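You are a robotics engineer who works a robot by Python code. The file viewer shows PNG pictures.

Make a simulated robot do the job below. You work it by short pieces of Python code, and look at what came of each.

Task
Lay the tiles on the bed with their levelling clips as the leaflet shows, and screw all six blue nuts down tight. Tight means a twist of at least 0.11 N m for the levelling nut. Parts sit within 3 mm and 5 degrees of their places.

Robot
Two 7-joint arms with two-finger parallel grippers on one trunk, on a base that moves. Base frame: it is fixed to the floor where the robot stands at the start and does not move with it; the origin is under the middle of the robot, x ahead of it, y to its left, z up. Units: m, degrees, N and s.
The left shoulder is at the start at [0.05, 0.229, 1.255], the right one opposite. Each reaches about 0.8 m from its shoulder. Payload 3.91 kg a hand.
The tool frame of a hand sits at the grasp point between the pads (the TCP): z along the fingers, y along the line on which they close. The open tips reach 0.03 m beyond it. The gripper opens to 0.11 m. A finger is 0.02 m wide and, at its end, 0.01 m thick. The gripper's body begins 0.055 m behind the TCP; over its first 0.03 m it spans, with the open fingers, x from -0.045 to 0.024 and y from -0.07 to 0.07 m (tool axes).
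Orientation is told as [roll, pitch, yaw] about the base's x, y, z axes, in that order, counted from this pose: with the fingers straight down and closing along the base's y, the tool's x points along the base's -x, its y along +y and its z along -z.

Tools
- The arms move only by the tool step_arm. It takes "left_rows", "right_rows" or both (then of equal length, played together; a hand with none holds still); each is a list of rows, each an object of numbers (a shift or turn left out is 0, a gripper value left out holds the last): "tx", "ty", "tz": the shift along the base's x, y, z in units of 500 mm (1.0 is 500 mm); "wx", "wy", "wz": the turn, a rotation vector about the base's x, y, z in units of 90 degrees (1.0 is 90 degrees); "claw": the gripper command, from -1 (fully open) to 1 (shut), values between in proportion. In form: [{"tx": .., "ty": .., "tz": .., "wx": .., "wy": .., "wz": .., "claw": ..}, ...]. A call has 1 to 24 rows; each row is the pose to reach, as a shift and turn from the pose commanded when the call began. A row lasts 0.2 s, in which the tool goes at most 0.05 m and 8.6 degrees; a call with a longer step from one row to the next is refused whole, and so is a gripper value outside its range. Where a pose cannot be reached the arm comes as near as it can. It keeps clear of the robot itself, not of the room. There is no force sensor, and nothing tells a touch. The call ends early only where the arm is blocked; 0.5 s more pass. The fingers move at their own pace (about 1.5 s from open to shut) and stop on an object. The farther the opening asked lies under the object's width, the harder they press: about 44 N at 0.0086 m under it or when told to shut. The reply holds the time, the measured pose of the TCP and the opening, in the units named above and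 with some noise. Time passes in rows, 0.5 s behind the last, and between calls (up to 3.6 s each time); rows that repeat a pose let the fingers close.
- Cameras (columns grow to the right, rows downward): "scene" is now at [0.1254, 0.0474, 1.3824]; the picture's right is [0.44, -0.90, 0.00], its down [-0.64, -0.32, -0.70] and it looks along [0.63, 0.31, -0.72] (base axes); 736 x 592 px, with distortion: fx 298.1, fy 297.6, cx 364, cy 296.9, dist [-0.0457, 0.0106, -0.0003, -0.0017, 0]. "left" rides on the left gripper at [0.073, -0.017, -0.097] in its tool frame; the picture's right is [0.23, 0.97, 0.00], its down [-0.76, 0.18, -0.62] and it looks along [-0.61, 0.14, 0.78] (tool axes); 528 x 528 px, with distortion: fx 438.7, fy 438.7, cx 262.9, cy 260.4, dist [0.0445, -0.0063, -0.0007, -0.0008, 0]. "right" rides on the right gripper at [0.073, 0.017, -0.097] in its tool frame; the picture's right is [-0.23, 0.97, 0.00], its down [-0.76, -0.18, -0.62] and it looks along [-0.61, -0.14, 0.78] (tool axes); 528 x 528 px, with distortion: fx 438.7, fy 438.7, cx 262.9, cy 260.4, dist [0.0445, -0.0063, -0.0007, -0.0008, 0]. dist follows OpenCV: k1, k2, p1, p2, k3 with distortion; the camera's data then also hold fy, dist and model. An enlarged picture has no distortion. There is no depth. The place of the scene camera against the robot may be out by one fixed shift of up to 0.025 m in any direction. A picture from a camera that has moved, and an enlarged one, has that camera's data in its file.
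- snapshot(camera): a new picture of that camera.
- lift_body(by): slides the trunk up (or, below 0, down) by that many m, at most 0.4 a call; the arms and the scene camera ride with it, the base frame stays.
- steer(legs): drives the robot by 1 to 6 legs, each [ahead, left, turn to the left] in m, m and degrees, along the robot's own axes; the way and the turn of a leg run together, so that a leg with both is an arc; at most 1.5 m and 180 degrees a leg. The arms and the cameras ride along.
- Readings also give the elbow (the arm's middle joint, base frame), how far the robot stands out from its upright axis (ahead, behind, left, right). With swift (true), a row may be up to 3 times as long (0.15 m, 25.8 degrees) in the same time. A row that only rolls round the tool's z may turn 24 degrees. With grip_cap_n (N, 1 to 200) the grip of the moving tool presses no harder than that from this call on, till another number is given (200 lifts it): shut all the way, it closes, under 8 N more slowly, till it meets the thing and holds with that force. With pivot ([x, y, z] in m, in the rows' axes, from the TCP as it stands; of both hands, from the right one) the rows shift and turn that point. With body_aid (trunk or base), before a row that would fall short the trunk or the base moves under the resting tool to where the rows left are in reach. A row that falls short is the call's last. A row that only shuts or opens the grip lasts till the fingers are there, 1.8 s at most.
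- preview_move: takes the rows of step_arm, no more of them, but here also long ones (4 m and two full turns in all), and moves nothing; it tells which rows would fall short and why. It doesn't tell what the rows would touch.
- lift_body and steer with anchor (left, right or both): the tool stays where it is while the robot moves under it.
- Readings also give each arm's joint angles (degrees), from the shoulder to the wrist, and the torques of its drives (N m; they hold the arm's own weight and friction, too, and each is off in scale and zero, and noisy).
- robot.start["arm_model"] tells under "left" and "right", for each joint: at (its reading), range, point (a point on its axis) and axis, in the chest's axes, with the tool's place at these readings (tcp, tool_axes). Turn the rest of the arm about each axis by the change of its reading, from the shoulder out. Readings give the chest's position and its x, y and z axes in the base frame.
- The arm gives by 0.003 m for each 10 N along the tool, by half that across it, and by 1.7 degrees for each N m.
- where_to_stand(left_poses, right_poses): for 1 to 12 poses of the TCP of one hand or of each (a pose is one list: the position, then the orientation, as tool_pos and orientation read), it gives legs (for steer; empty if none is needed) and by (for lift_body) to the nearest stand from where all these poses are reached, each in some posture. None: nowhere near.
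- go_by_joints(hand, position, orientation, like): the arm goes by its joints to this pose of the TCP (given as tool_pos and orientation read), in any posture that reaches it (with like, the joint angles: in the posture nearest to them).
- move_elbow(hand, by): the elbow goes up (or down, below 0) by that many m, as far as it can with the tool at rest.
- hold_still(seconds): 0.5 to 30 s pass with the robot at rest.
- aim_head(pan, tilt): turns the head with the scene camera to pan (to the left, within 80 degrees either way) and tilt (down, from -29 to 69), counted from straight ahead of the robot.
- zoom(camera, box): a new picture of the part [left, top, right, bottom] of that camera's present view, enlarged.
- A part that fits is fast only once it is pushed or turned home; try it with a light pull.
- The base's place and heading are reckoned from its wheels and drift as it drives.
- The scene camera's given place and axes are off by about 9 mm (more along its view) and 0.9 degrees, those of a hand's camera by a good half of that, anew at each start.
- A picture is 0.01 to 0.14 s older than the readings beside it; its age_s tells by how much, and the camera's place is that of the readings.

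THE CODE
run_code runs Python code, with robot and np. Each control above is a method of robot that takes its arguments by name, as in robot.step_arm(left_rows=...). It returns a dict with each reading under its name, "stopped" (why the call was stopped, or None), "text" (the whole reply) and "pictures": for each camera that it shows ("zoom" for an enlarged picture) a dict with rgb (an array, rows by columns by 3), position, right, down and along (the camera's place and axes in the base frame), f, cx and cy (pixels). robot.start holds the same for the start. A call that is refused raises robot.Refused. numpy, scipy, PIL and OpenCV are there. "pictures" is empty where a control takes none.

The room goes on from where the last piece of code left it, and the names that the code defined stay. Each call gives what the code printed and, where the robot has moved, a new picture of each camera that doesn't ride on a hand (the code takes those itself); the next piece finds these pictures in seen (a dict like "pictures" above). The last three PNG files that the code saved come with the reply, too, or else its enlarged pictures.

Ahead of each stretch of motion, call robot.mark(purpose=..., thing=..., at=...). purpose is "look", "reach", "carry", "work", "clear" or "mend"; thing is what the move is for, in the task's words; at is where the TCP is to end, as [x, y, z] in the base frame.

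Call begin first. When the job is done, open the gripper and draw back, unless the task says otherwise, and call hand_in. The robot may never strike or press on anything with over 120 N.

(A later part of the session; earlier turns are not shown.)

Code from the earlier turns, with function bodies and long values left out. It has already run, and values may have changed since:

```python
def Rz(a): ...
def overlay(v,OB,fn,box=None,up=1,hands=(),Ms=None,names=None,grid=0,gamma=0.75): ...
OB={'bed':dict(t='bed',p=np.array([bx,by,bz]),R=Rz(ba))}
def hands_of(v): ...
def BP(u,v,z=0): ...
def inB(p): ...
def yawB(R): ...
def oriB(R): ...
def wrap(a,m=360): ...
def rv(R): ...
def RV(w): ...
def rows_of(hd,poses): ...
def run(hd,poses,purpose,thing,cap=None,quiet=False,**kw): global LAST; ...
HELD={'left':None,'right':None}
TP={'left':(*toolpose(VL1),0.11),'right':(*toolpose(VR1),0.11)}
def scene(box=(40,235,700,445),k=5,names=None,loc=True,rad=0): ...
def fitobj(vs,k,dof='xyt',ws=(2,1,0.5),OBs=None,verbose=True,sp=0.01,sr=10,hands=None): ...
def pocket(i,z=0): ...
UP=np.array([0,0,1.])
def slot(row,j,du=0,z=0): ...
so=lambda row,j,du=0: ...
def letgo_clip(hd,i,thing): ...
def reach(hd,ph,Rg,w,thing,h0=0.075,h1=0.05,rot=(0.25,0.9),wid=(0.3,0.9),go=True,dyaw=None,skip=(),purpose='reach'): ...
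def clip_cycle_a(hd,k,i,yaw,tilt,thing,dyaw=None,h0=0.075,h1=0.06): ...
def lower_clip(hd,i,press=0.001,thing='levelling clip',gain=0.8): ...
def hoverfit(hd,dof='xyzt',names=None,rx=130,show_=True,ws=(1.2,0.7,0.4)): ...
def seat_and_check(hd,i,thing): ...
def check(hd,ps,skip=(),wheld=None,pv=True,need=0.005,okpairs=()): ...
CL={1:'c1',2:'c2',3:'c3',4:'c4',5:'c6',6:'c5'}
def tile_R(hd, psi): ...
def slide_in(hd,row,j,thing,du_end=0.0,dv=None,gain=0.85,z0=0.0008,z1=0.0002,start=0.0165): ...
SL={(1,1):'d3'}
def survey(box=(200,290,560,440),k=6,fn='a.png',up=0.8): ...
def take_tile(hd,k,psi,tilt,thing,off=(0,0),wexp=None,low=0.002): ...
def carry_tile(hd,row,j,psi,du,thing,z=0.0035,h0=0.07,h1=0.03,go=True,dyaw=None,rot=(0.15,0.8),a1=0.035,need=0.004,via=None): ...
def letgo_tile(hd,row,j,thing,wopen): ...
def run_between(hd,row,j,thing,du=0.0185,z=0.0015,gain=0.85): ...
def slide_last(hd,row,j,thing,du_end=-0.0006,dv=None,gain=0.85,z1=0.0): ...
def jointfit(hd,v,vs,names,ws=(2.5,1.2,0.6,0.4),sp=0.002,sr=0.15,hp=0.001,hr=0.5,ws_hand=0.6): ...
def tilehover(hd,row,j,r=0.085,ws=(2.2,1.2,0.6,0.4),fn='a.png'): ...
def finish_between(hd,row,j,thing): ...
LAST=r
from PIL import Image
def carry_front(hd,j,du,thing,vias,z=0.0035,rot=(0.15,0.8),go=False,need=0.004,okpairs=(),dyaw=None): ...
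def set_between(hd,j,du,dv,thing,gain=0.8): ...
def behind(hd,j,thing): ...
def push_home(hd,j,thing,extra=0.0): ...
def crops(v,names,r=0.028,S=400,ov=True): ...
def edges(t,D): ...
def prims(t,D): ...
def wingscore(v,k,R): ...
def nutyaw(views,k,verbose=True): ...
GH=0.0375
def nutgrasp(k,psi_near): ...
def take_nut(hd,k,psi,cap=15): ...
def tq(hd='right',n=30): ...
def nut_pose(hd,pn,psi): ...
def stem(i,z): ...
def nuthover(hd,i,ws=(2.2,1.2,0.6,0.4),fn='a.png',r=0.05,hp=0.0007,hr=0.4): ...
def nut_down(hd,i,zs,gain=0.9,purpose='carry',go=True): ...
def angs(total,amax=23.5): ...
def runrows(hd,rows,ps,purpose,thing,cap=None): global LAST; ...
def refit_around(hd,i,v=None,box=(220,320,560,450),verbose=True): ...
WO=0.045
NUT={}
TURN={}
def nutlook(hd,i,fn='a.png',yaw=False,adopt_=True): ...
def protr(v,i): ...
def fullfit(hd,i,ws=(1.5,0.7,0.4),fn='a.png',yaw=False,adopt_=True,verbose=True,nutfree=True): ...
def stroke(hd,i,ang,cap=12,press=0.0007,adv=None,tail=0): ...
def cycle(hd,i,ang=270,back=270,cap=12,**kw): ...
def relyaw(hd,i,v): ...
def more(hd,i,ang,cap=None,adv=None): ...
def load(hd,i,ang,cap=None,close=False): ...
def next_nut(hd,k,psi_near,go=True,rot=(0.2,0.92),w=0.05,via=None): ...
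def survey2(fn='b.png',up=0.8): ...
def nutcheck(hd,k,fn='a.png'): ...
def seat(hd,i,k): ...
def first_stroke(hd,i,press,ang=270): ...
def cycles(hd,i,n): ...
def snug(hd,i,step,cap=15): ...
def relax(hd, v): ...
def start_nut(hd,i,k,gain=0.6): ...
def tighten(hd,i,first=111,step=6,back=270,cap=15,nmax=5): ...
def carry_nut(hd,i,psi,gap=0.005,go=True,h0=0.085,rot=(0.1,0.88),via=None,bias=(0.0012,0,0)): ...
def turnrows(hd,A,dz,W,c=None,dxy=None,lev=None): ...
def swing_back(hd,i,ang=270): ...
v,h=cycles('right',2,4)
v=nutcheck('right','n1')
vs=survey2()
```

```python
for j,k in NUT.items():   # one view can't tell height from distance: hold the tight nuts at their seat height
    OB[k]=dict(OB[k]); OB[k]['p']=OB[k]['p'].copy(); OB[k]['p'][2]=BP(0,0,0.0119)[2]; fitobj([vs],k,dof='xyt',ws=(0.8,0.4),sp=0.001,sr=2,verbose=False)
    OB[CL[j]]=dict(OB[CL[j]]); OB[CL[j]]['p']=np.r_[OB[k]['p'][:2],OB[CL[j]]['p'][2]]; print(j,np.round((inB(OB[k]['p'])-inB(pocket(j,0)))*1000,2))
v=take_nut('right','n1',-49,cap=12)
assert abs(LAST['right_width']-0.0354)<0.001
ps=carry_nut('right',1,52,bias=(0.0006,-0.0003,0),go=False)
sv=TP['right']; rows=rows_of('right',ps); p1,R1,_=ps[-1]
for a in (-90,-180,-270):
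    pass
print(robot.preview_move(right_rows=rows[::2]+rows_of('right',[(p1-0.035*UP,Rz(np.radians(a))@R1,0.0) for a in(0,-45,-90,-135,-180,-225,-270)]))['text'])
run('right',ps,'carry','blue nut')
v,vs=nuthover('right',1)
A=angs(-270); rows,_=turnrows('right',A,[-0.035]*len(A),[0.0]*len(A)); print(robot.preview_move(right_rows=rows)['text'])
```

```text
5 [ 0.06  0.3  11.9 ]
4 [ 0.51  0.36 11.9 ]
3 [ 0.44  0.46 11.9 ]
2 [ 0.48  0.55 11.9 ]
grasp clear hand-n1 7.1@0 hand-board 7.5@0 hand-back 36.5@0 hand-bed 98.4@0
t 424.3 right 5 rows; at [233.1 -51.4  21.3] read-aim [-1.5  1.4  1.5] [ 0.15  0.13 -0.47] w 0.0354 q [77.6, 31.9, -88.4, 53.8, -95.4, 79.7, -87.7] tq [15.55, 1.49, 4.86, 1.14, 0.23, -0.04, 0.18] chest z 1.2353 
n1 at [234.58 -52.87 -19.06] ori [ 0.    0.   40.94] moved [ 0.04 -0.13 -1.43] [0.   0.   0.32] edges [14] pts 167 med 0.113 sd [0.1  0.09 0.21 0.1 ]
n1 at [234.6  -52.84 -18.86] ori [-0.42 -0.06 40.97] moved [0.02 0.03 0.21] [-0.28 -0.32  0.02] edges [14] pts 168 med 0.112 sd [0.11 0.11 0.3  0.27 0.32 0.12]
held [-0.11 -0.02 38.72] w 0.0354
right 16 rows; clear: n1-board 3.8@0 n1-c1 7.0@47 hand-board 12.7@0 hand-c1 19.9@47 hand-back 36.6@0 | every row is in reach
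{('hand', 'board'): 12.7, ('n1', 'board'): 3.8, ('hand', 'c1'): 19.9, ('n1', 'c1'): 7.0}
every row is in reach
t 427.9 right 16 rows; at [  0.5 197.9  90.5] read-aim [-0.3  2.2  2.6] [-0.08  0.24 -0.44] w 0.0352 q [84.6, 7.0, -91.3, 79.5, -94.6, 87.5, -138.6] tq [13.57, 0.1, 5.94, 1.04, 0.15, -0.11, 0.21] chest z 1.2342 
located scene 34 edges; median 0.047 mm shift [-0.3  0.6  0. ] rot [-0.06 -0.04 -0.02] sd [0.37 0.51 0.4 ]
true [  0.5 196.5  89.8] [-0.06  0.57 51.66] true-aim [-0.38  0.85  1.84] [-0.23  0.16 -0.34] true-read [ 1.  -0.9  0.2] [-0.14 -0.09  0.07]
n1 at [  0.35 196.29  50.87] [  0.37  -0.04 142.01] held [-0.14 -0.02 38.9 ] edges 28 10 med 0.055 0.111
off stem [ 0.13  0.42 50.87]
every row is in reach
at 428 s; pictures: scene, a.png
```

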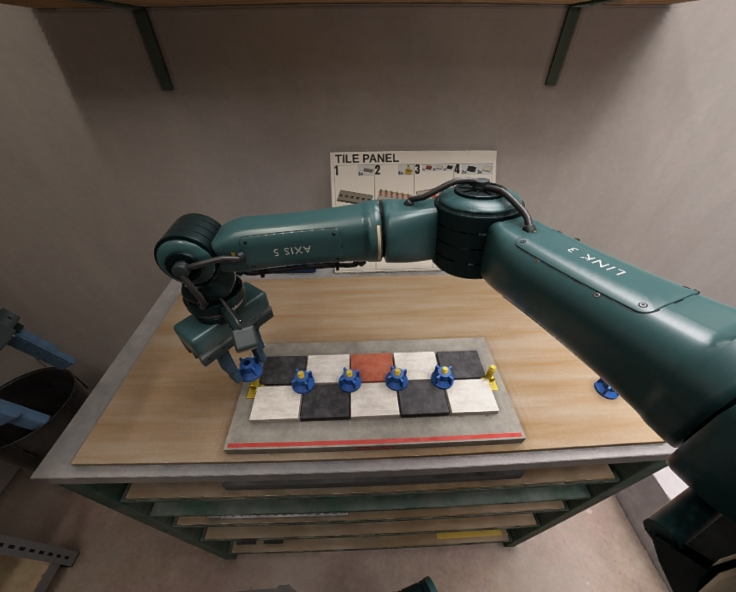

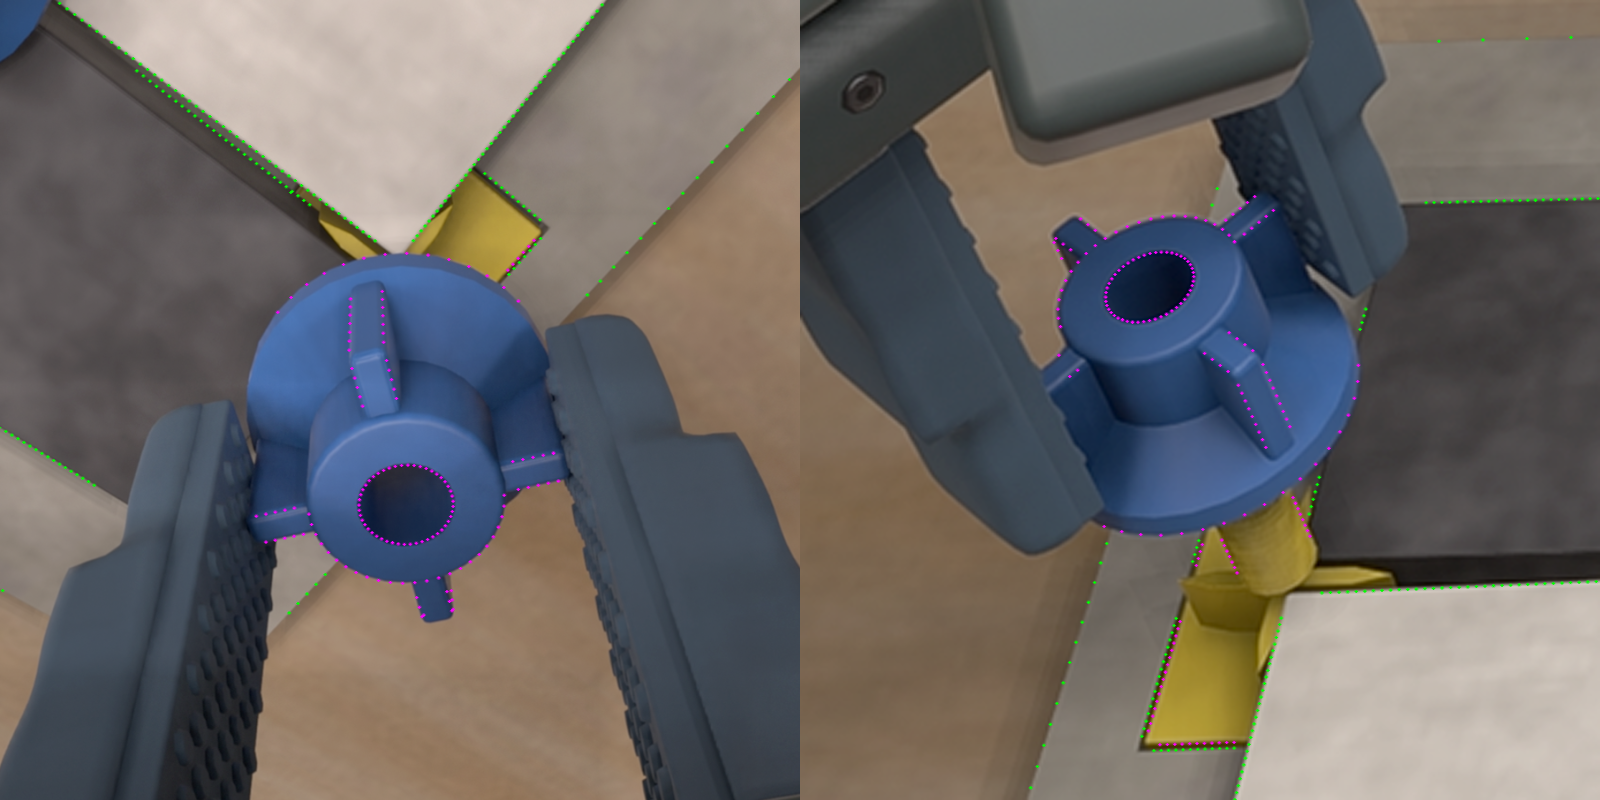

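```python
v,h=start_nut('right',1,'n1',gain=0.4)
print([ (k,np.round(inB(np.array(x))*1000)) for k,x in LAST.items() if 'elbow' in k])
z=robot.zoom(camera='left',box=[150,235,270,355]); Image.fromarray(z['pictures']['zoom']['rgb'][::-1,::-1]).resize((800,800),Image.LANCZOS).save('c.png')
```

```text
t 429.1 right 5 rows; at [  0.5 196.   77.8] read-aim [ 0.1 -0.3 -0.1] [ 0.17 -0.06 -0.1 ] w 0.0352 q [83.5, 7.1, -92.0, 79.4, -95.5, 86.4, -138.6] tq [13.49, -0.1, 5.83, 1.5, 0.17, -0.07, 0.22] chest z 1.2342 
located scene 32 edges; median 0.053 mm shift [-0.4  0.7 -0.2] rot [-0.06 -0.06 -0.04] sd [0.37 0.52 0.4 ]
true [  0.4 195.7  77.8] [-0.01  0.52 51.63] true-aim [-0.01 -0.68 -0.08] [ 0.07  0.   -0.03] true-read [-0.3 -1.5 -0.7] [-0.18 -0.03  0.25]
n1 at [  0.3  195.5   38.87] [  0.38  -0.12 142.  ] held [-0.16 -0.02 38.95] edges 27 10 med 0.059 0.118
off stem [ 0.07 -0.37 38.87]
t 430.2 right 5 rows; at [ -0.8 197.   57.2] read-aim [-1.1  1.1  2.8] [ 0.04 -0.14 -0.07] w 0.0352 q [81.6, 6.7, -93.4, 78.4, -97.0, 84.4, -138.9] tq [10.78, -0.35, 4.15, 0.78, 0.02, -0.38, 0.14] chest z 1.2343 
  tiles d3(0.9,-0.2,-0.3°) w1(-0.4,0.5,0.7°) | med 0.13 hand-aim [-0.71  0.26  0.16] ori [-0.03  0.29 51.69]
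  nut off pocket [-0.36  0.48] z 17.81 yaw 52.1 (expected 52.0) in hand [-0.15  0.   38.8 ] rel yaw 0.4
  stem stands out 2.0 mm (side 0.0, score 40.0) -> gap to tiles 6.94
  press 2.2 mm
t 433.2 right 13 rows; read-aim [-0.6  1.5  1.6] [-0.23 -0.08  0.17] w 0.0352 q [71.4, 6.1, -79.7, 79.0, -110.1, 94.6, 128.9] tq [11.7, 0.49, 4.85, 2.56, 0.28, 0.4, 0.2] 
  tiles d3(0.5,0.1,-0.3°) w1(-0.6,0.5,0.9°) | med 0.14 hand-aim [1.42 0.37 0.65] ori [  0.17   0.24 142.5 ]
  nut off pocket [-0.02  0.41] z 16.36 yaw 52.7 (expected 52.1) in hand [-0.1  -0.08 38.88] rel yaw 0.2
  stem stands out 3.2 mm (side 0.0, score 38.8) -> gap to tiles 5.74
  turned 270
[('left_elbow', array([-378.,  536.,  291.])), ('right_elbow', array([ -17., -104.,  233.]))]
at 433 s; pictures: scene, a.png, b.png, c.png
```

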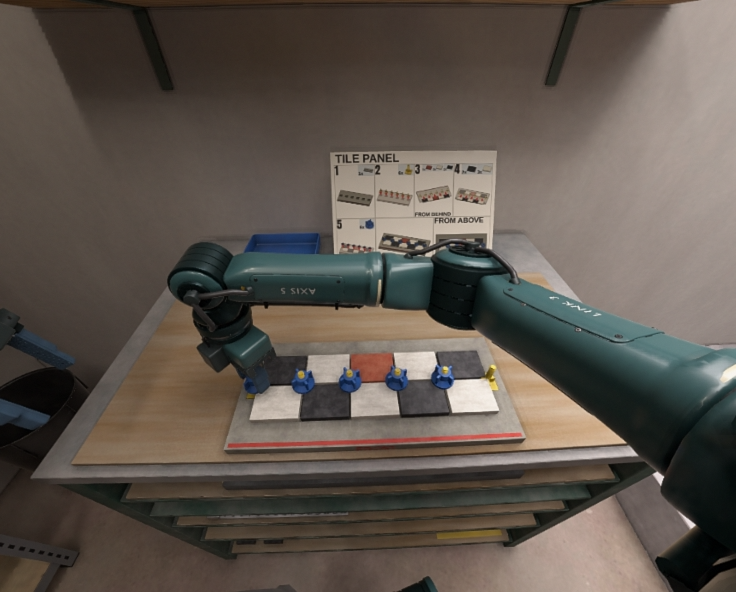

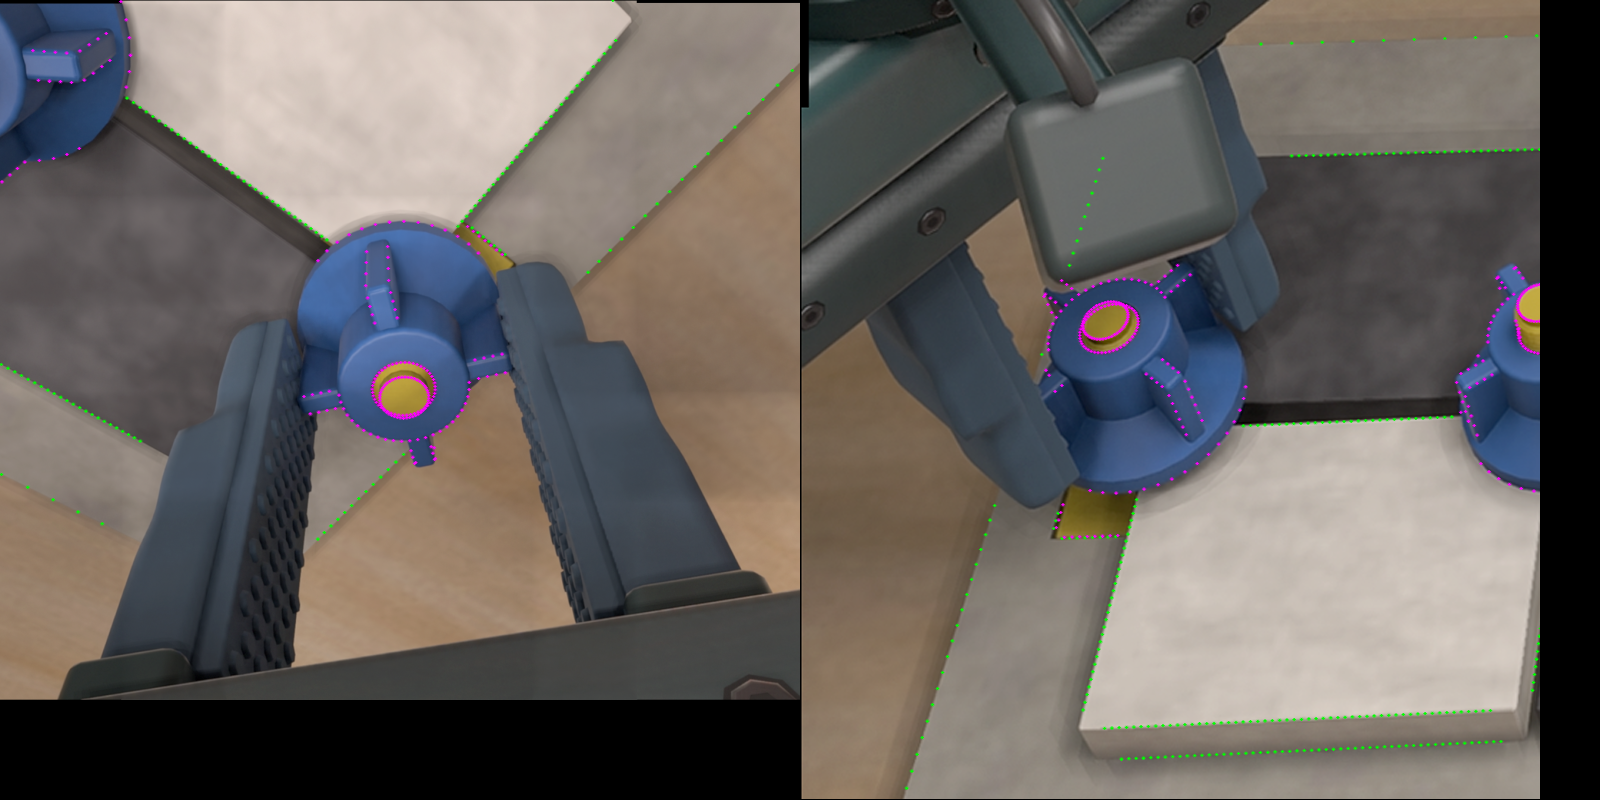

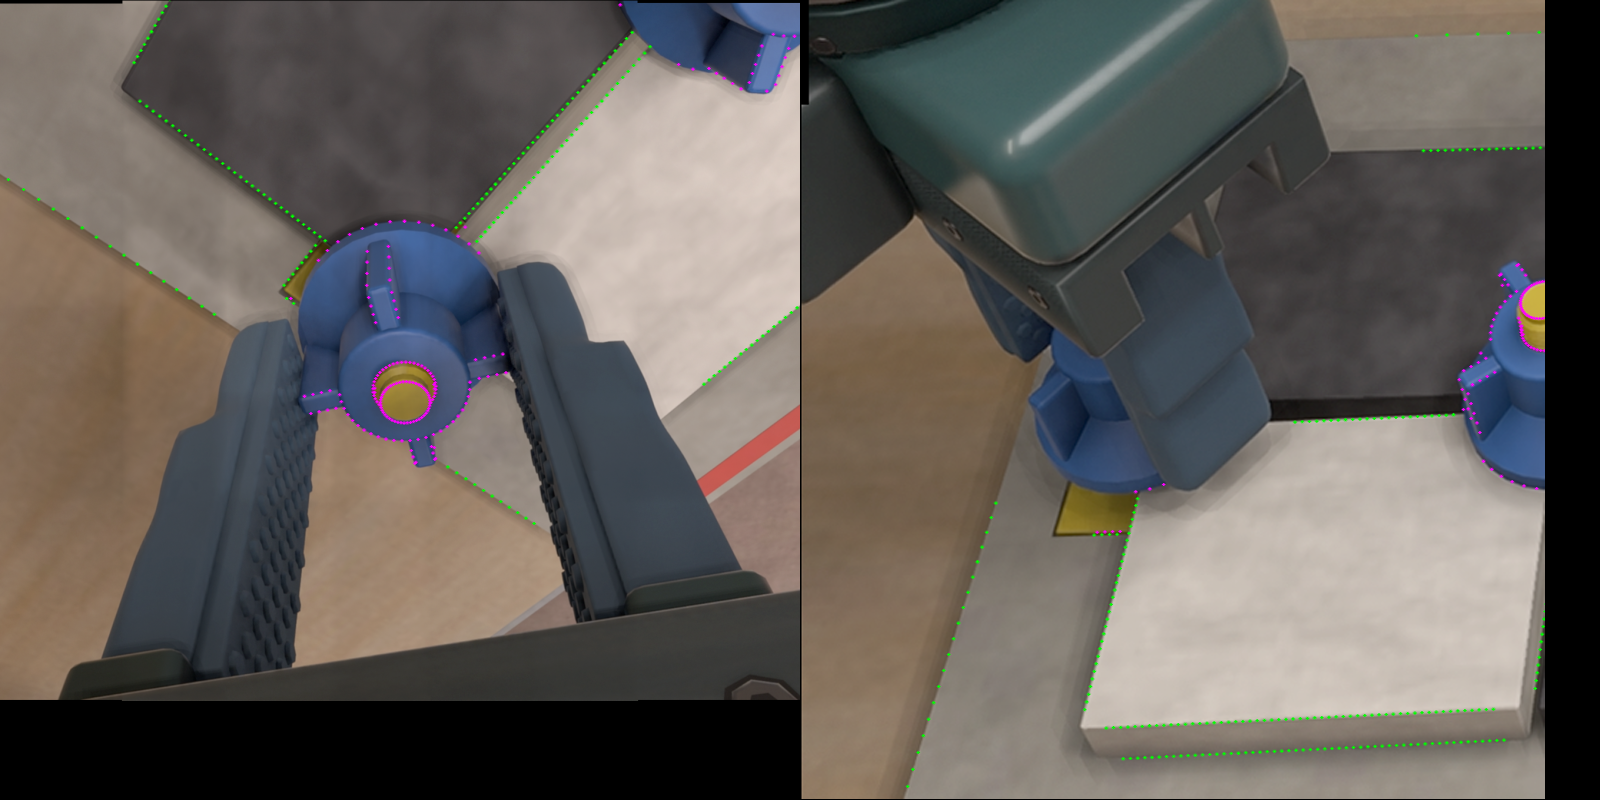

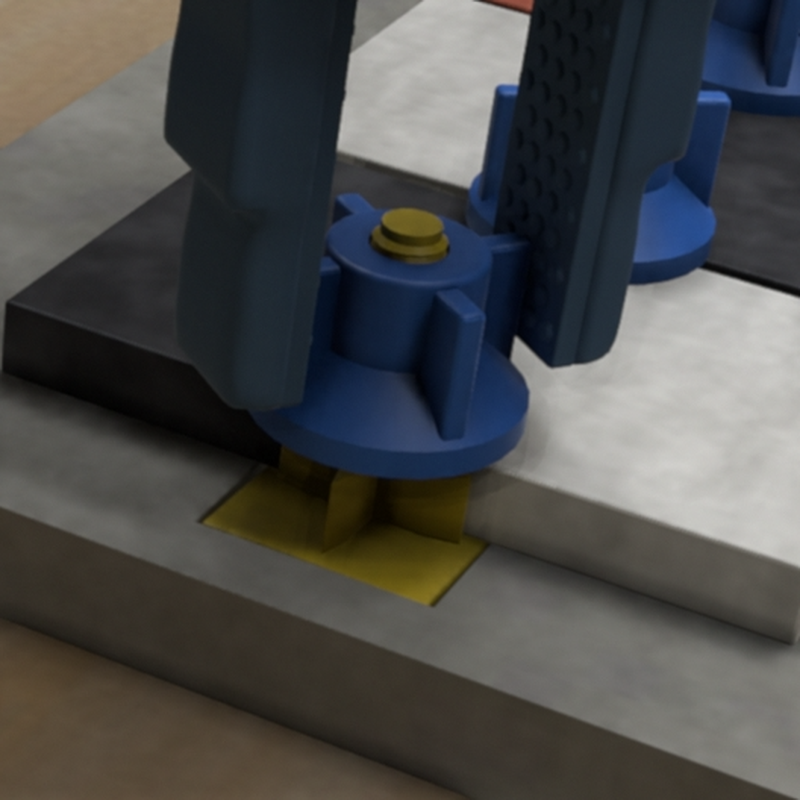

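```python
v,h=cycles('right',1,4)
z=robot.zoom(camera='left',box=[150,235,270,355]); Image.fromarray(z['pictures']['zoom']['rgb'][::-1,::-1]).resize((800,800),Image.LANCZOS).save('c.png')
```

```text
t 436.8 right 14 rows; read-aim [-0.7 -0.1  0.9] [-0.08  0.23 -0.03] w 0.0454 q [82.4, 6.7, -95.0, 78.2, -95.7, 83.0, -139.3] tq [13.78, -0.41, 5.86, 1.01, 0.22, 0.01, 0.13] 
  tiles d3(0.8,-0.2,-0.3°) w1(-0.5,0.5,0.7°) | med 0.14 hand-aim [ 0.53 -0.14 -0.75] ori [ 0.11  0.54 51.91]
  nut off pocket [-0.43  0.33] z 17.11 yaw 52.7 (expected 52.7) in hand [ 0.18  0.7  36.4 ] rel yaw 0.8
t 440.6 right 14 rows; read-aim [1.  2.5 0.8] [-0.05  0.09 -0.25] w 0.0356 q [71.3, 6.0, -79.9, 78.8, -110.1, 94.3, 128.9] tq [13.16, -0.55, 5.03, 2.81, 0.34, -0.04, 0.23] 
  tiles d3(0.5,0.2,-0.2°) w1(-0.6,0.5,0.9°) | med 0.13 hand-aim [1.72 0.33 0.29] ori [  0.3    0.12 142.1 ]
  nut off pocket [-0.07  0.46] z 15.13 yaw 52.8 (expected 52.7) in hand [ 0.05 -0.09 36.84] rel yaw 0.7
  stem stands out 4.3 mm (side 0.1, score 37.4) -> gap to tiles 4.64
  turned 540
t 444.1 right 14 rows; read-aim [-0.2  1.3  2. ] [0.34 0.09 0.05] w 0.0454 q [82.6, 6.9, -95.0, 78.9, -95.9, 82.6, -139.0] tq [13.23, -0.15, 5.75, 0.95, 0.16, -0.08, 0.18] 
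  tiles d3(0.8,-0.4,-0.3°) w1(-0.4,0.5,0.7°) | med 0.13 hand-aim [-0.25  0.14  0.81] ori [ 0.17  0.01 52.08]
  nut off pocket [-0.53  0.24] z 16.10 yaw 53.0 (expected 52.8) in hand [ 0.41 -0.16 37.74] rel yaw 0.9
t 448.1 right 14 rows; read-aim [1.  1.9 1.7] [ 0.27  0.06 -0.52] w 0.0355 q [72.0, 6.5, -80.6, 78.9, -108.8, 93.3, 129.1] tq [11.71, -0.93, 5.03, 2.21, 0.29, 0.14, 0.2] 
  tiles d3(0.5,0.1,-0.1°) w1(-0.6,0.5,0.9°) | med 0.14 hand-aim [ 1.81  0.09 -0.12] ori [  0.12  -0.57 142.2 ]
  nut off pocket [-0.08  0.33] z 13.77 yaw 53.9 (expected 53.0) in hand [ 0.26 -0.07 38.12] rel yaw 1.6
  stem stands out 5.4 mm (side 0.0, score 35.5) -> gap to tiles 3.54
  turned 810
t 451.5 right 14 rows; read-aim [-0.8  1.2  0.7] [ 0.01  0.16 -0.12] w 0.0456 q [82.7, 6.9, -95.4, 78.8, -95.9, 82.4, -139.0] tq [14.18, -0.26, 5.74, 1.03, 0.25, -0.07, 0.16] 
  tiles d3(0.9,-0.3,-0.2°) w1(-0.4,0.5,0.7°) | med 0.13 hand-aim [-0.06 -0.01 -0.53] ori [ 0.11  0.09 52.01]
  nut off pocket [-0.41  0.28] z 14.94 yaw 53.6 (expected 53.9) in hand [ 0.14  0.11 36.2 ] rel yaw 1.6
t 455.5 right 14 rows; read-aim [0.5 1.3 1.7] [ 0.08 -0.07 -0.55] w 0.0353 q [71.8, 6.5, -81.0, 78.9, -109.2, 93.0, 129.2] tq [11.97, -0.9, 5.16, 2.05, 0.19, 0.08, 0.21] 
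  tiles d3(0.5,0.2,-0.0°) w1(-0.6,0.5,0.8°) | med 0.14 hand-aim [1.68 0.27 0.08] ori [ -0.03  -0.26 142.17]
  nut off pocket [0.07 0.42] z 12.73 yaw 54.0 (expected 53.6) in hand [ 0.07 -0.03 36.67] rel yaw 1.8
  stem stands out 6.5 mm (side 0.0, score 34.0) -> gap to tiles 2.44
  turned 1080
t 459.0 right 14 rows; read-aim [0.2 0.3 2.2] [ 0.15 -0.12  0.05] w 0.0453 q [82.7, 6.9, -95.6, 78.7, -95.8, 82.2, -139.2] tq [13.68, 0.33, 6.16, 1.31, 0.17, -0.12, 0.21] 
  tiles d3(0.8,-0.3,-0.3°) w1(-0.5,0.5,0.7°) | med 0.14 hand-aim [ 0.03 -0.39  0.25] ori [ 0.01  0.08 52.28]
  nut off pocket [-0.17  0.31] z 13.74 yaw 53.7 (expected 54.0) in hand [-0.1   0.37 37.13] rel yaw 1.4
t 463.1 right 14 rows; read-aim [-0.3  1.2  2.6] [ 0.08 -0.08 -0.92] w 0.0352 q [72.0, 6.5, -81.4, 78.8, -109.0, 92.7, 129.5] tq [12.13, -0.59, 4.92, 2.33, 0.37, -0.07, 0.15] 
  tiles d3(0.5,0.2,-0.1°) w1(-0.6,0.5,0.9°) | med 0.14 hand-aim [1.38 0.25 0.34] ori [  0.02  -0.2  141.72]
  nut off pocket [-0.16  0.42] z 11.84 yaw 54.1 (expected 53.7) in hand [-0.24 -0.04 37.56] rel yaw 2.4
  stem stands out 7.7 mm (side 0.0, score 32.7) -> gap to tiles 1.24
  turned 1350
at 463 s; pictures: scene, a.png, c.png
```

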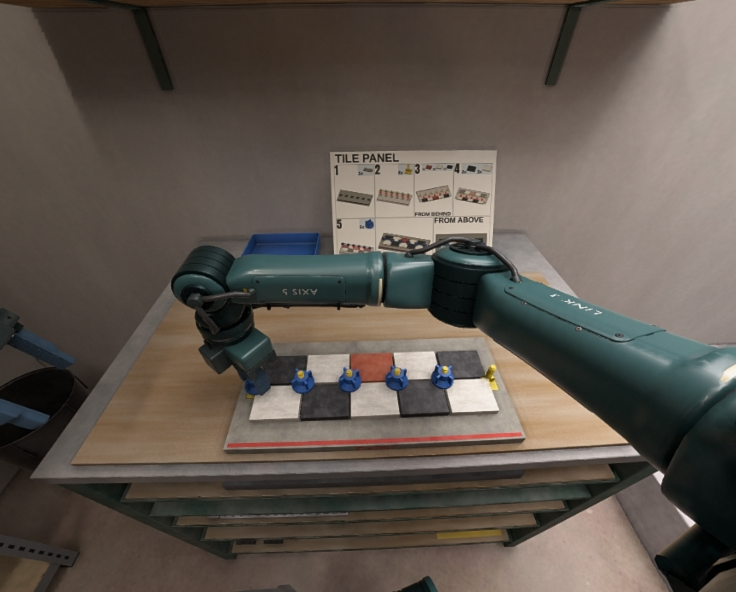

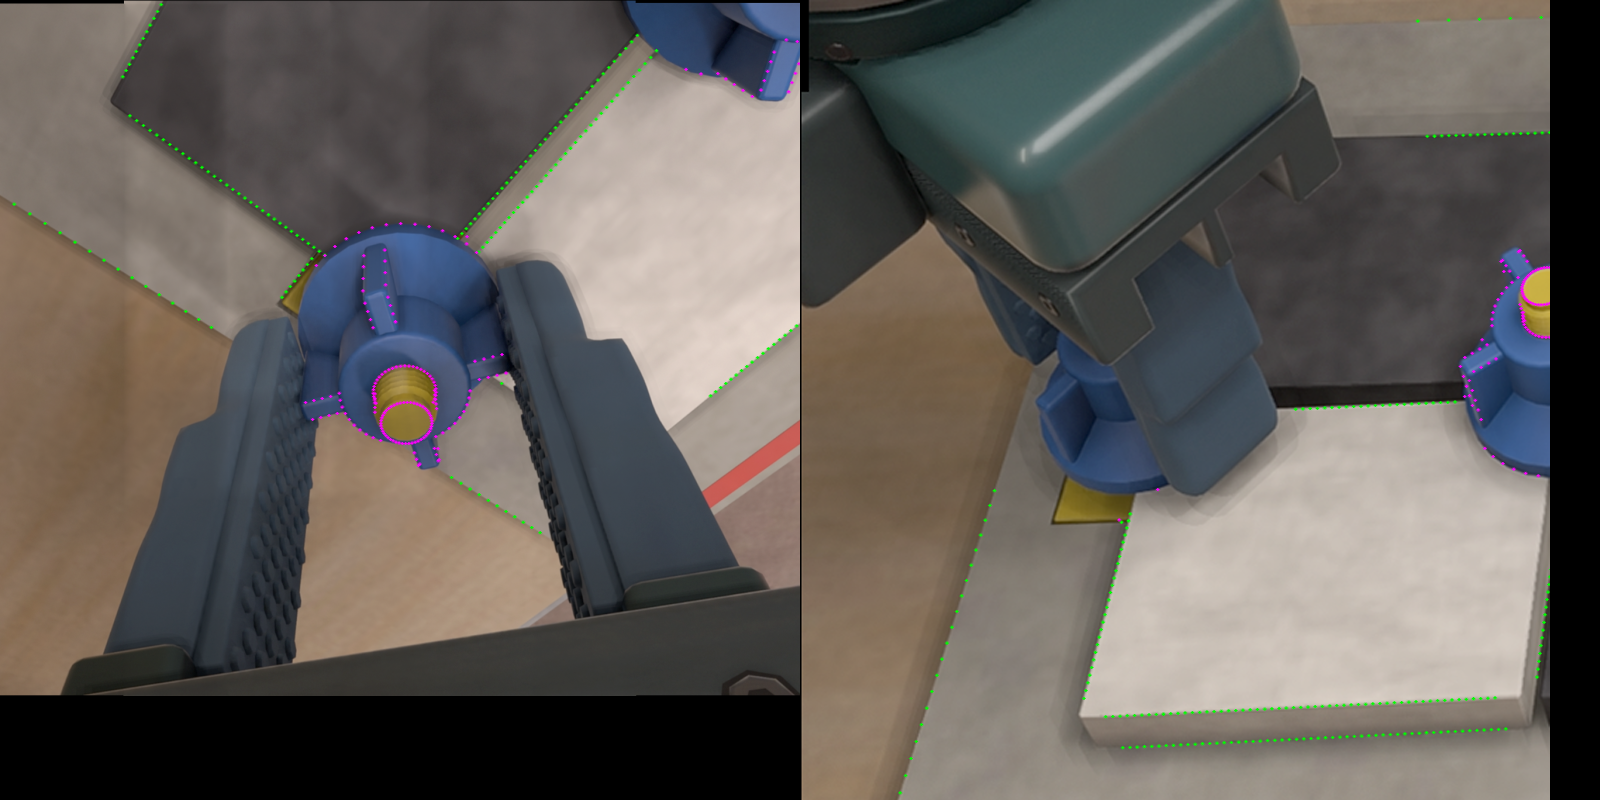

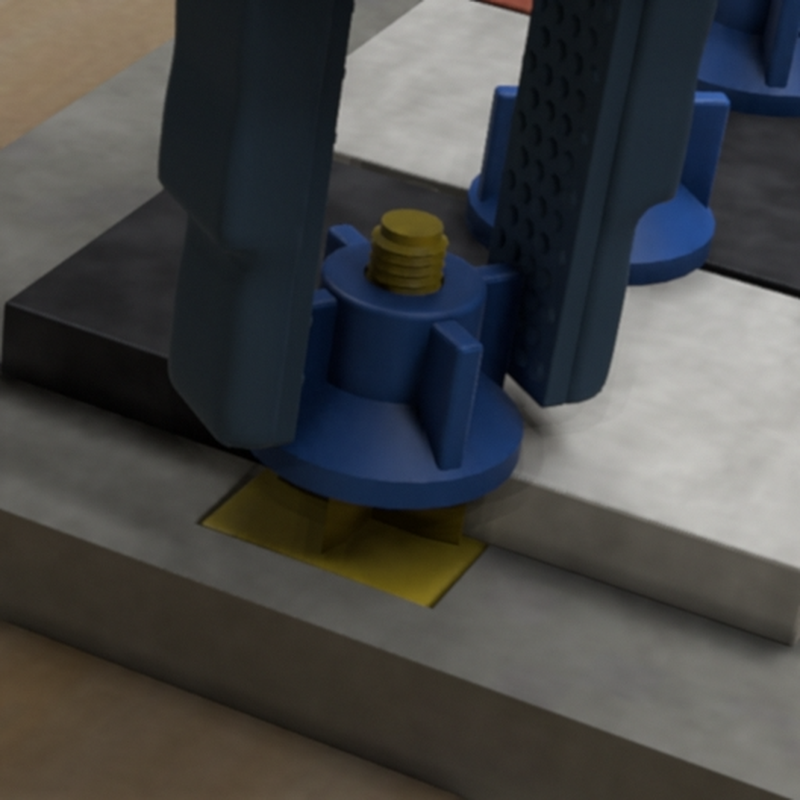

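```python
TURN[1]-=2
v=tighten('right',1,first=113,back=272)
z=robot.zoom(camera='left',box=[150,235,270,355]); Image.fromarray(z['pictures']['zoom']['rgb'][::-1,::-1]).resize((800,800),Image.LANCZOS).save('c.png')
```

```text
t 466.6 right 14 rows; read-aim [-1.   1.   1.5] [-0.07  0.28 -0.42] w 0.0455 q [82.7, 6.7, -95.9, 78.5, -95.6, 82.0, -141.1] tq [13.54, 0.68, 6.21, 1.28, 0.12, -0.09, 0.14] 
  tiles d3(0.8,0.4,-0.3°) w1(-0.5,0.5,0.8°) | med 0.14 hand-aim [-0.24  0.14 -0.25] ori [-0.02  0.28 54.04]
  nut off pocket [-0.46  0.29] z 12.65 yaw 54.2 (expected 54.1) in hand [ 0.07 -0.11 36.84] rel yaw 0.1
t 469.3 right 7 rows; read-aim [0.5 0.4 0.9] [-0.18 -0.25 -0.18] w 0.0353 q [79.9, 7.1, -91.6, 78.9, -99.4, 85.3, -28.2] tq [12.64, 0.63, 5.16, 1.42, 0.17, -0.01, 0.41] 
n1 yaw 30.2 score 18.5 median 9.1
  tiles d3(0.7,-0.5,-0.3°) w1(-0.5,0.1,0.8°) | med 0.15 hand-aim [0.67 0.87 0.61] ori [  0.15  -0.08 -58.77]
  nut off pocket [0.13 0.48] z 12.10 yaw 31.6 (expected 31.2) in hand [-0.18 -0.17 37.12] rel yaw 0.4
  stem stands out 8.0 mm (side -0.1, score 39.8) -> gap to tiles 0.94
  turned 1461 slip 0.3 j7 0.41
t 470.0 right 1 rows; read-aim [0.5 0.4 0.9] [-0.17 -0.32  0.22] w 0.0353 q [79.8, 7.1, -91.4, 79.0, -99.6, 85.5, -22.6] tq [12.31, 0.49, 5.2, 1.33, 0.23, 0.01, 0.48] 
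n1 yaw 26.6 score 21.2 median 10.3
  tiles d3(0.8,-0.5,-0.3°) w1(-0.7,0.2,0.5°) | med 0.14 hand-aim [0.76 0.89 0.59] ori [  0.04  -0.05 -64.72]
  nut off pocket [0.16 0.51] z 12.10 yaw 25.6 (expected 25.6) in hand [-0.18 -0.13 37.1 ] rel yaw 0.4
  stem stands out 8.1 mm (side -0.1, score 39.9) -> gap to tiles 0.84
  turned 1467 slip 0.2 j7 0.48
at 470 s; pictures: scene, a.png, c.png
```

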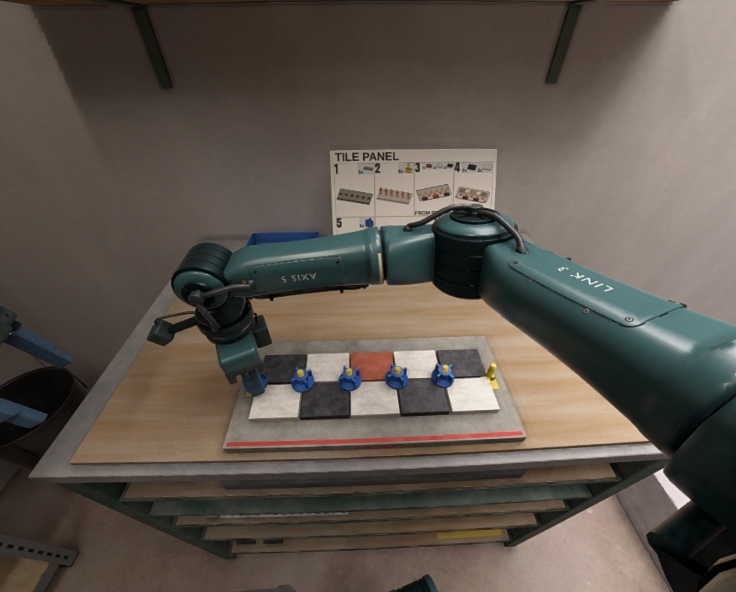

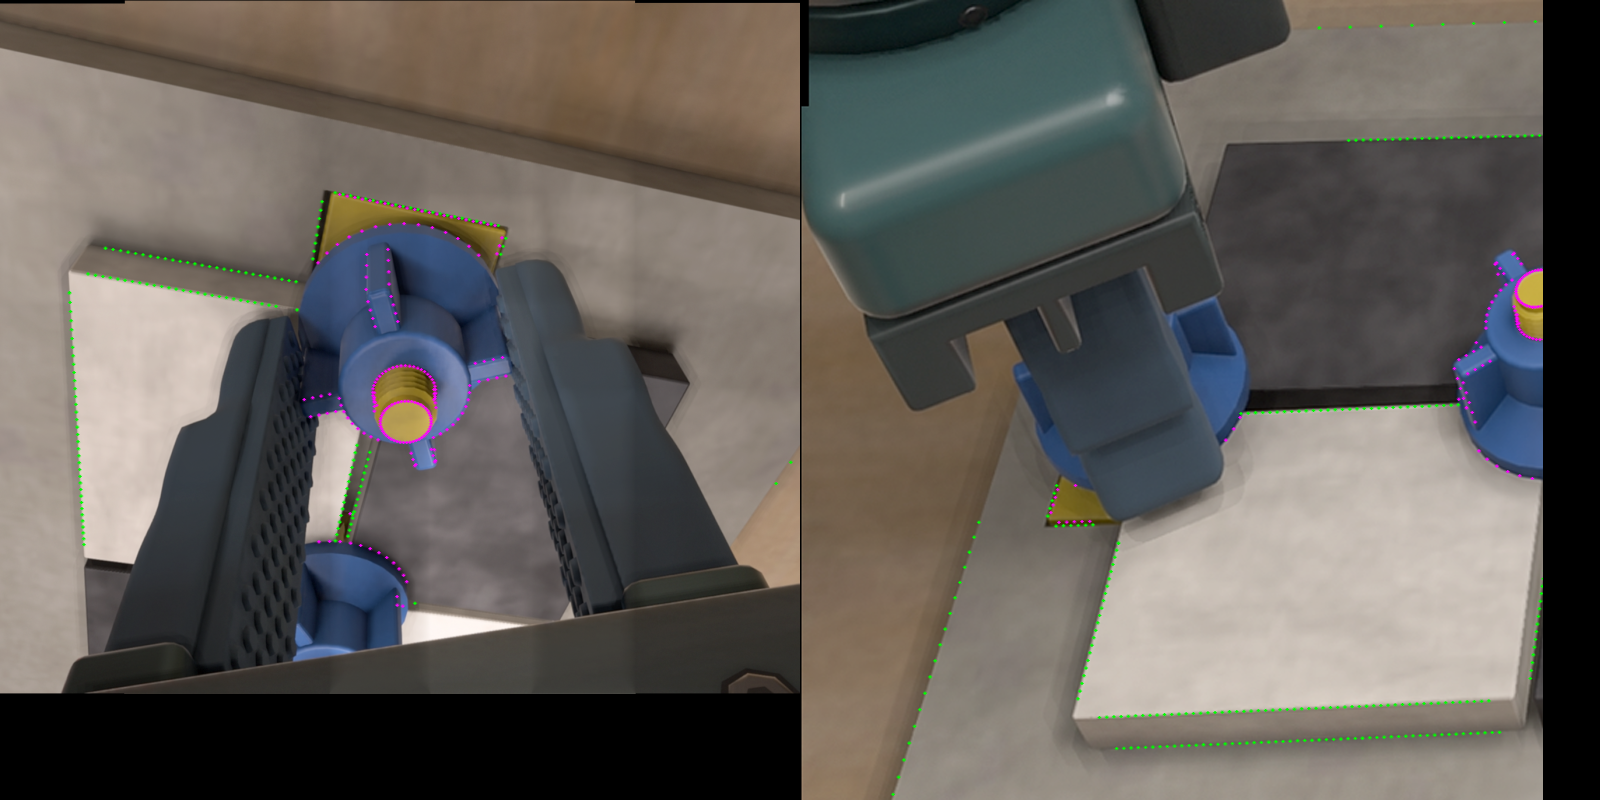

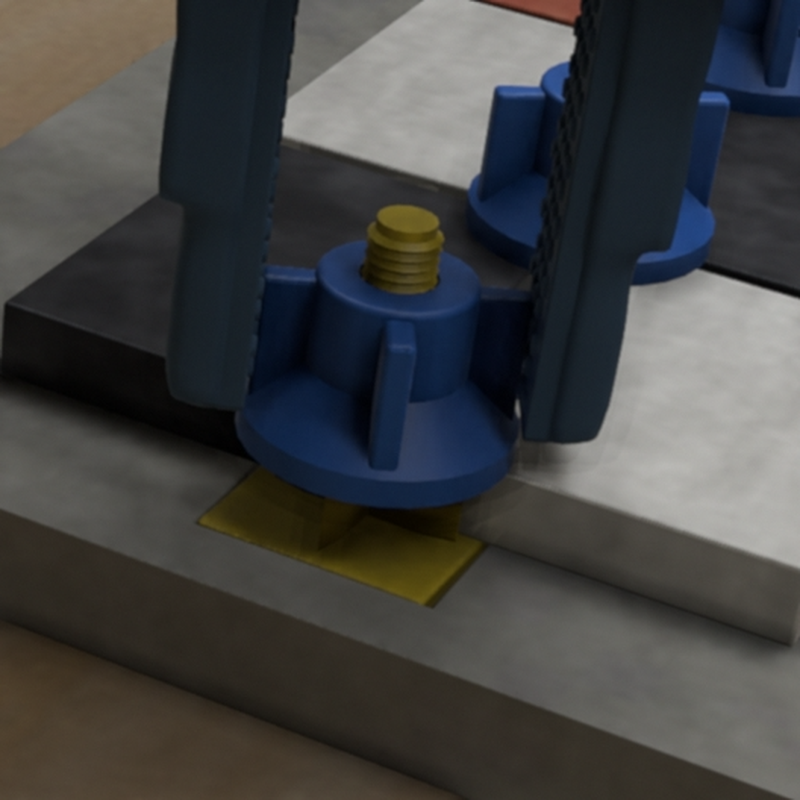

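```python
relax('right',v)
ps=next_nut('right','n6',-53,via=[BP(0.0,0.05,0.125),BP(0.0,-0.15,0.125)],go=False)
for p,R,w in ps: print(np.round(inB(p)*1000,1),np.round(oriB(R),1),round(w,3))
print({k:round(float(x[0])*1000,1) for k,x in CLR.items() if x[0]<0.04})
```

```text
psi -53.2 hand-n6 7.1@0 hand-board 7.5@0 hand-bed 126.5@0 hand-back 287.7@0
right 19 rows; clear: hand-n1 7.1@0 hand-w1 12.3@0 hand-d3 13.1@0 hand-c1 17.8@0 hand-n6 21.1@56 | every row is in reach
{('hand', 'w1'): 12.3, ('hand', 'd3'): 13.1, ('hand', 'c1'): 17.8, ('hand', 'n1'): 7.1}
[  0.2 196.1  63.8] [ -0.    0.3 -65. ] 0.05
[  0.  184.3  93.7] [ -0.    0.3 -65. ] 0.05
[ -0.3 147.8 107.3] [ -0.    0.3 -64. ] 0.05
[ -0.7 108.9 112.3] [ -0.    0.2 -62.9] 0.05
[ -1.2  69.7 114.7] [ -0.    0.2 -62. ] 0.05
[ -1.8  30.4 115.9] [ -0.    0.2 -61.2] 0.05
[ -2.5  -8.9 116.2] [ -0.    0.2 -60.4] 0.05
[ -3.3 -48.2 115.8] [ -0.    0.2 -59.6] 0.05
[ -4.3 -87.4 114.8] [ -0.    0.1 -58.9] 0.05
[  -5.4 -126.7  113.2] [  0.    0.1 -58.2] 0.05
[  -6.6 -165.9  111. ] [  0.    0.1 -57.5] 0.05
[  -8.  -205.   108.2] [  0.    0.1 -56.9] 0.05
[  -9.5 -244.1  104.6] [  0.    0.1 -56.2] 0.05
[ -11.1 -283.1  100.1] [  0.    0.1 -55.6] 0.05
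[ -12.8 -322.    94.4] [  0.    0.  -54.9] 0.05
[ -14.6 -360.4   86.6] [  0.    0.  -54.2] 0.05
[ -16.3 -394.6   75.8] [  0.    0.  -53.5] 0.05
[ -17.2 -413.2   63.2] [  0.    0.  -53.2] 0.05
[ -17.3 -416.1   54.9] [  0.    0.  -53.2] 0.05
{('hand', 'bed'): 24.0, ('hand', 'w1'): 12.3, ('hand', 'd3'): 13.1, ('hand', 'c1'): 17.8, ('hand', 'c2'): 38.7, ('hand', 'n1'): 7.1, ('hand', 'n2'): 39.8, ('hand', 'c5'): 34.9, ('hand', 'n6'): 21.1}
at 470 s; pictures: scene
```

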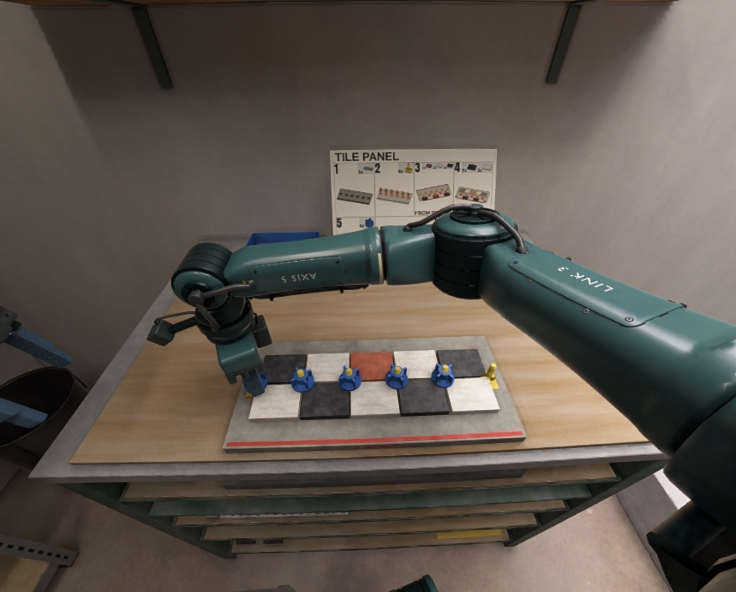

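```python
ps=next_nut('right','n6',-53,via=[BP(0.0,0.05,0.125),BP(0.0,-0.15,0.125)])
v=nutcheck('right','n6')
def survey2(fn='b.png',up=0.8):
    vs=scene(box=(220,320,560,450),k=6,names=['bed']+[n for n in OB if OB[n].get('ontable',True) and n!='bed'])
    for (row,j),n in SL.items():
        fitobj([vs],n,ws=(1,0.5),sp=0.001,sr=1,verbose=False); print('%s%s(%.1f,%.1f,%.1f°)'%(n,(row,j),*((inB(OB[n]['p'])-inB(slot(row,j)))[:2]*1000),wrap(yawB(OB[n]['R']),180)),end=' ')
    print()
    for i,n in CL.items():
        if i in NUT:
            k=NUT[i]; OB[k]=dict(OB[k]); OB[k]['p']=np.r_[OB[k]['p'][:2],BP(0,0,0.0119)[2]]; fitobj([vs],k,dof='xyt',ws=(0.8,0.4),sp=0.001,sr=2,verbose=False); OB[n]=dict(OB[n]); OB[n]['p']=np.r_[OB[k]['p'][:2],OB[n]['p'][2]]
            print('P%d nut'%i,np.round((inB(OB[k]['p'])-inB(pocket(i,0)))[:2]*1000,2),round(yawB(OB[k]['R'])%90,1),end=' ')
        else:
            fitobj([vs],n,dof='xy',ws=(0.8,0.4),sp=0.001,sr=1,verbose=False); print('P%d'%i,np.round((inB(OB[n]['p'])-inB(pocket(i)))[:2]*1000,2),end=' ')
    print(); overlay(vs,OB,fn,up=up,hands=hands_of(vs),gamma=0.85); return vs
vs=survey2()
```

```text
psi -53.2 hand-n6 7.1@0 hand-board 7.5@0 hand-bed 126.5@0 hand-back 287.7@0
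right 19 rows; clear: hand-n1 7.1@0 hand-w1 12.3@0 hand-d3 13.1@0 hand-c1 17.8@0 hand-n6 21.1@56 | every row is in reach
{('hand', 'w1'): 12.3, ('hand', 'd3'): 13.1, ('hand', 'c1'): 17.8, ('hand', 'n1'): 7.1}
t 474.8 right 19 rows; at [ -18.1 -416.6   56.2] read-aim [-0.8 -0.6  1.4] [-0.04 -0.28 -0.59] w 0.0504 q [75.7, 112.5, -95.9, 113.6, -92.8, 70.0, -104.6] tq [-0.24, 3.38, 5.58, 0.62, 0.12, -0.09, 0.19] chest z 1.2335 
located right 18 edges; median 0.098 mm shift [ 1.3 -2.1 -0. ] rot [-0.04 -0.07 -0.25] sd [0.41 0.42 0.27]
true [ -17.  -418.7   54.9] [  0.01  -0.08 -53.5 ] true-aim [ 0.33 -2.64  0.06] [-0.06 -0.06 -0.25] true-read [ 1.9 -1.4 -0.5] [-0.04  0.29  0.32]
nut edges 18 med 0.099 wings 28.2
located scene 9 edges; median 0.076 mm shift [-0.1 -0.1 -0.1] rot [-0.   -0.04  0.02] sd [0.5  0.88 0.31]
d3(1, 1)(0.9,0.4,-0.4°) d2(1, 5)(0.4,-1.2,-0.5°) r(1, 3)(0.7,0.4,0.3°) w2(1, 2)(0.6,0.0,0.2°) w4(1, 4)(0.9,0.0,0.1°) w3(-1, 3)(0.2,0.2,0.5°) w5(-1, 5)(-0.3,-1.1,-0.0°) d4(-1, 4)(0.5,-0.7,-0.0°) w1(-1, 1)(-0.5,0.3,0.7°) d1(-1, 2)(0.1,1.0,0.4°) 
P1 nut [0.47 0.42] 25.9 P2 nut [0.45 0.39] 34.5 P3 nut [0.41 0.32] 29.7 P4 nut [0.49 0.27] 24.6 P5 nut [0.04 0.22] 36.9 P6 [-0.42 -0.77]
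at 475 s; pictures: scene, a.png, b.png
```

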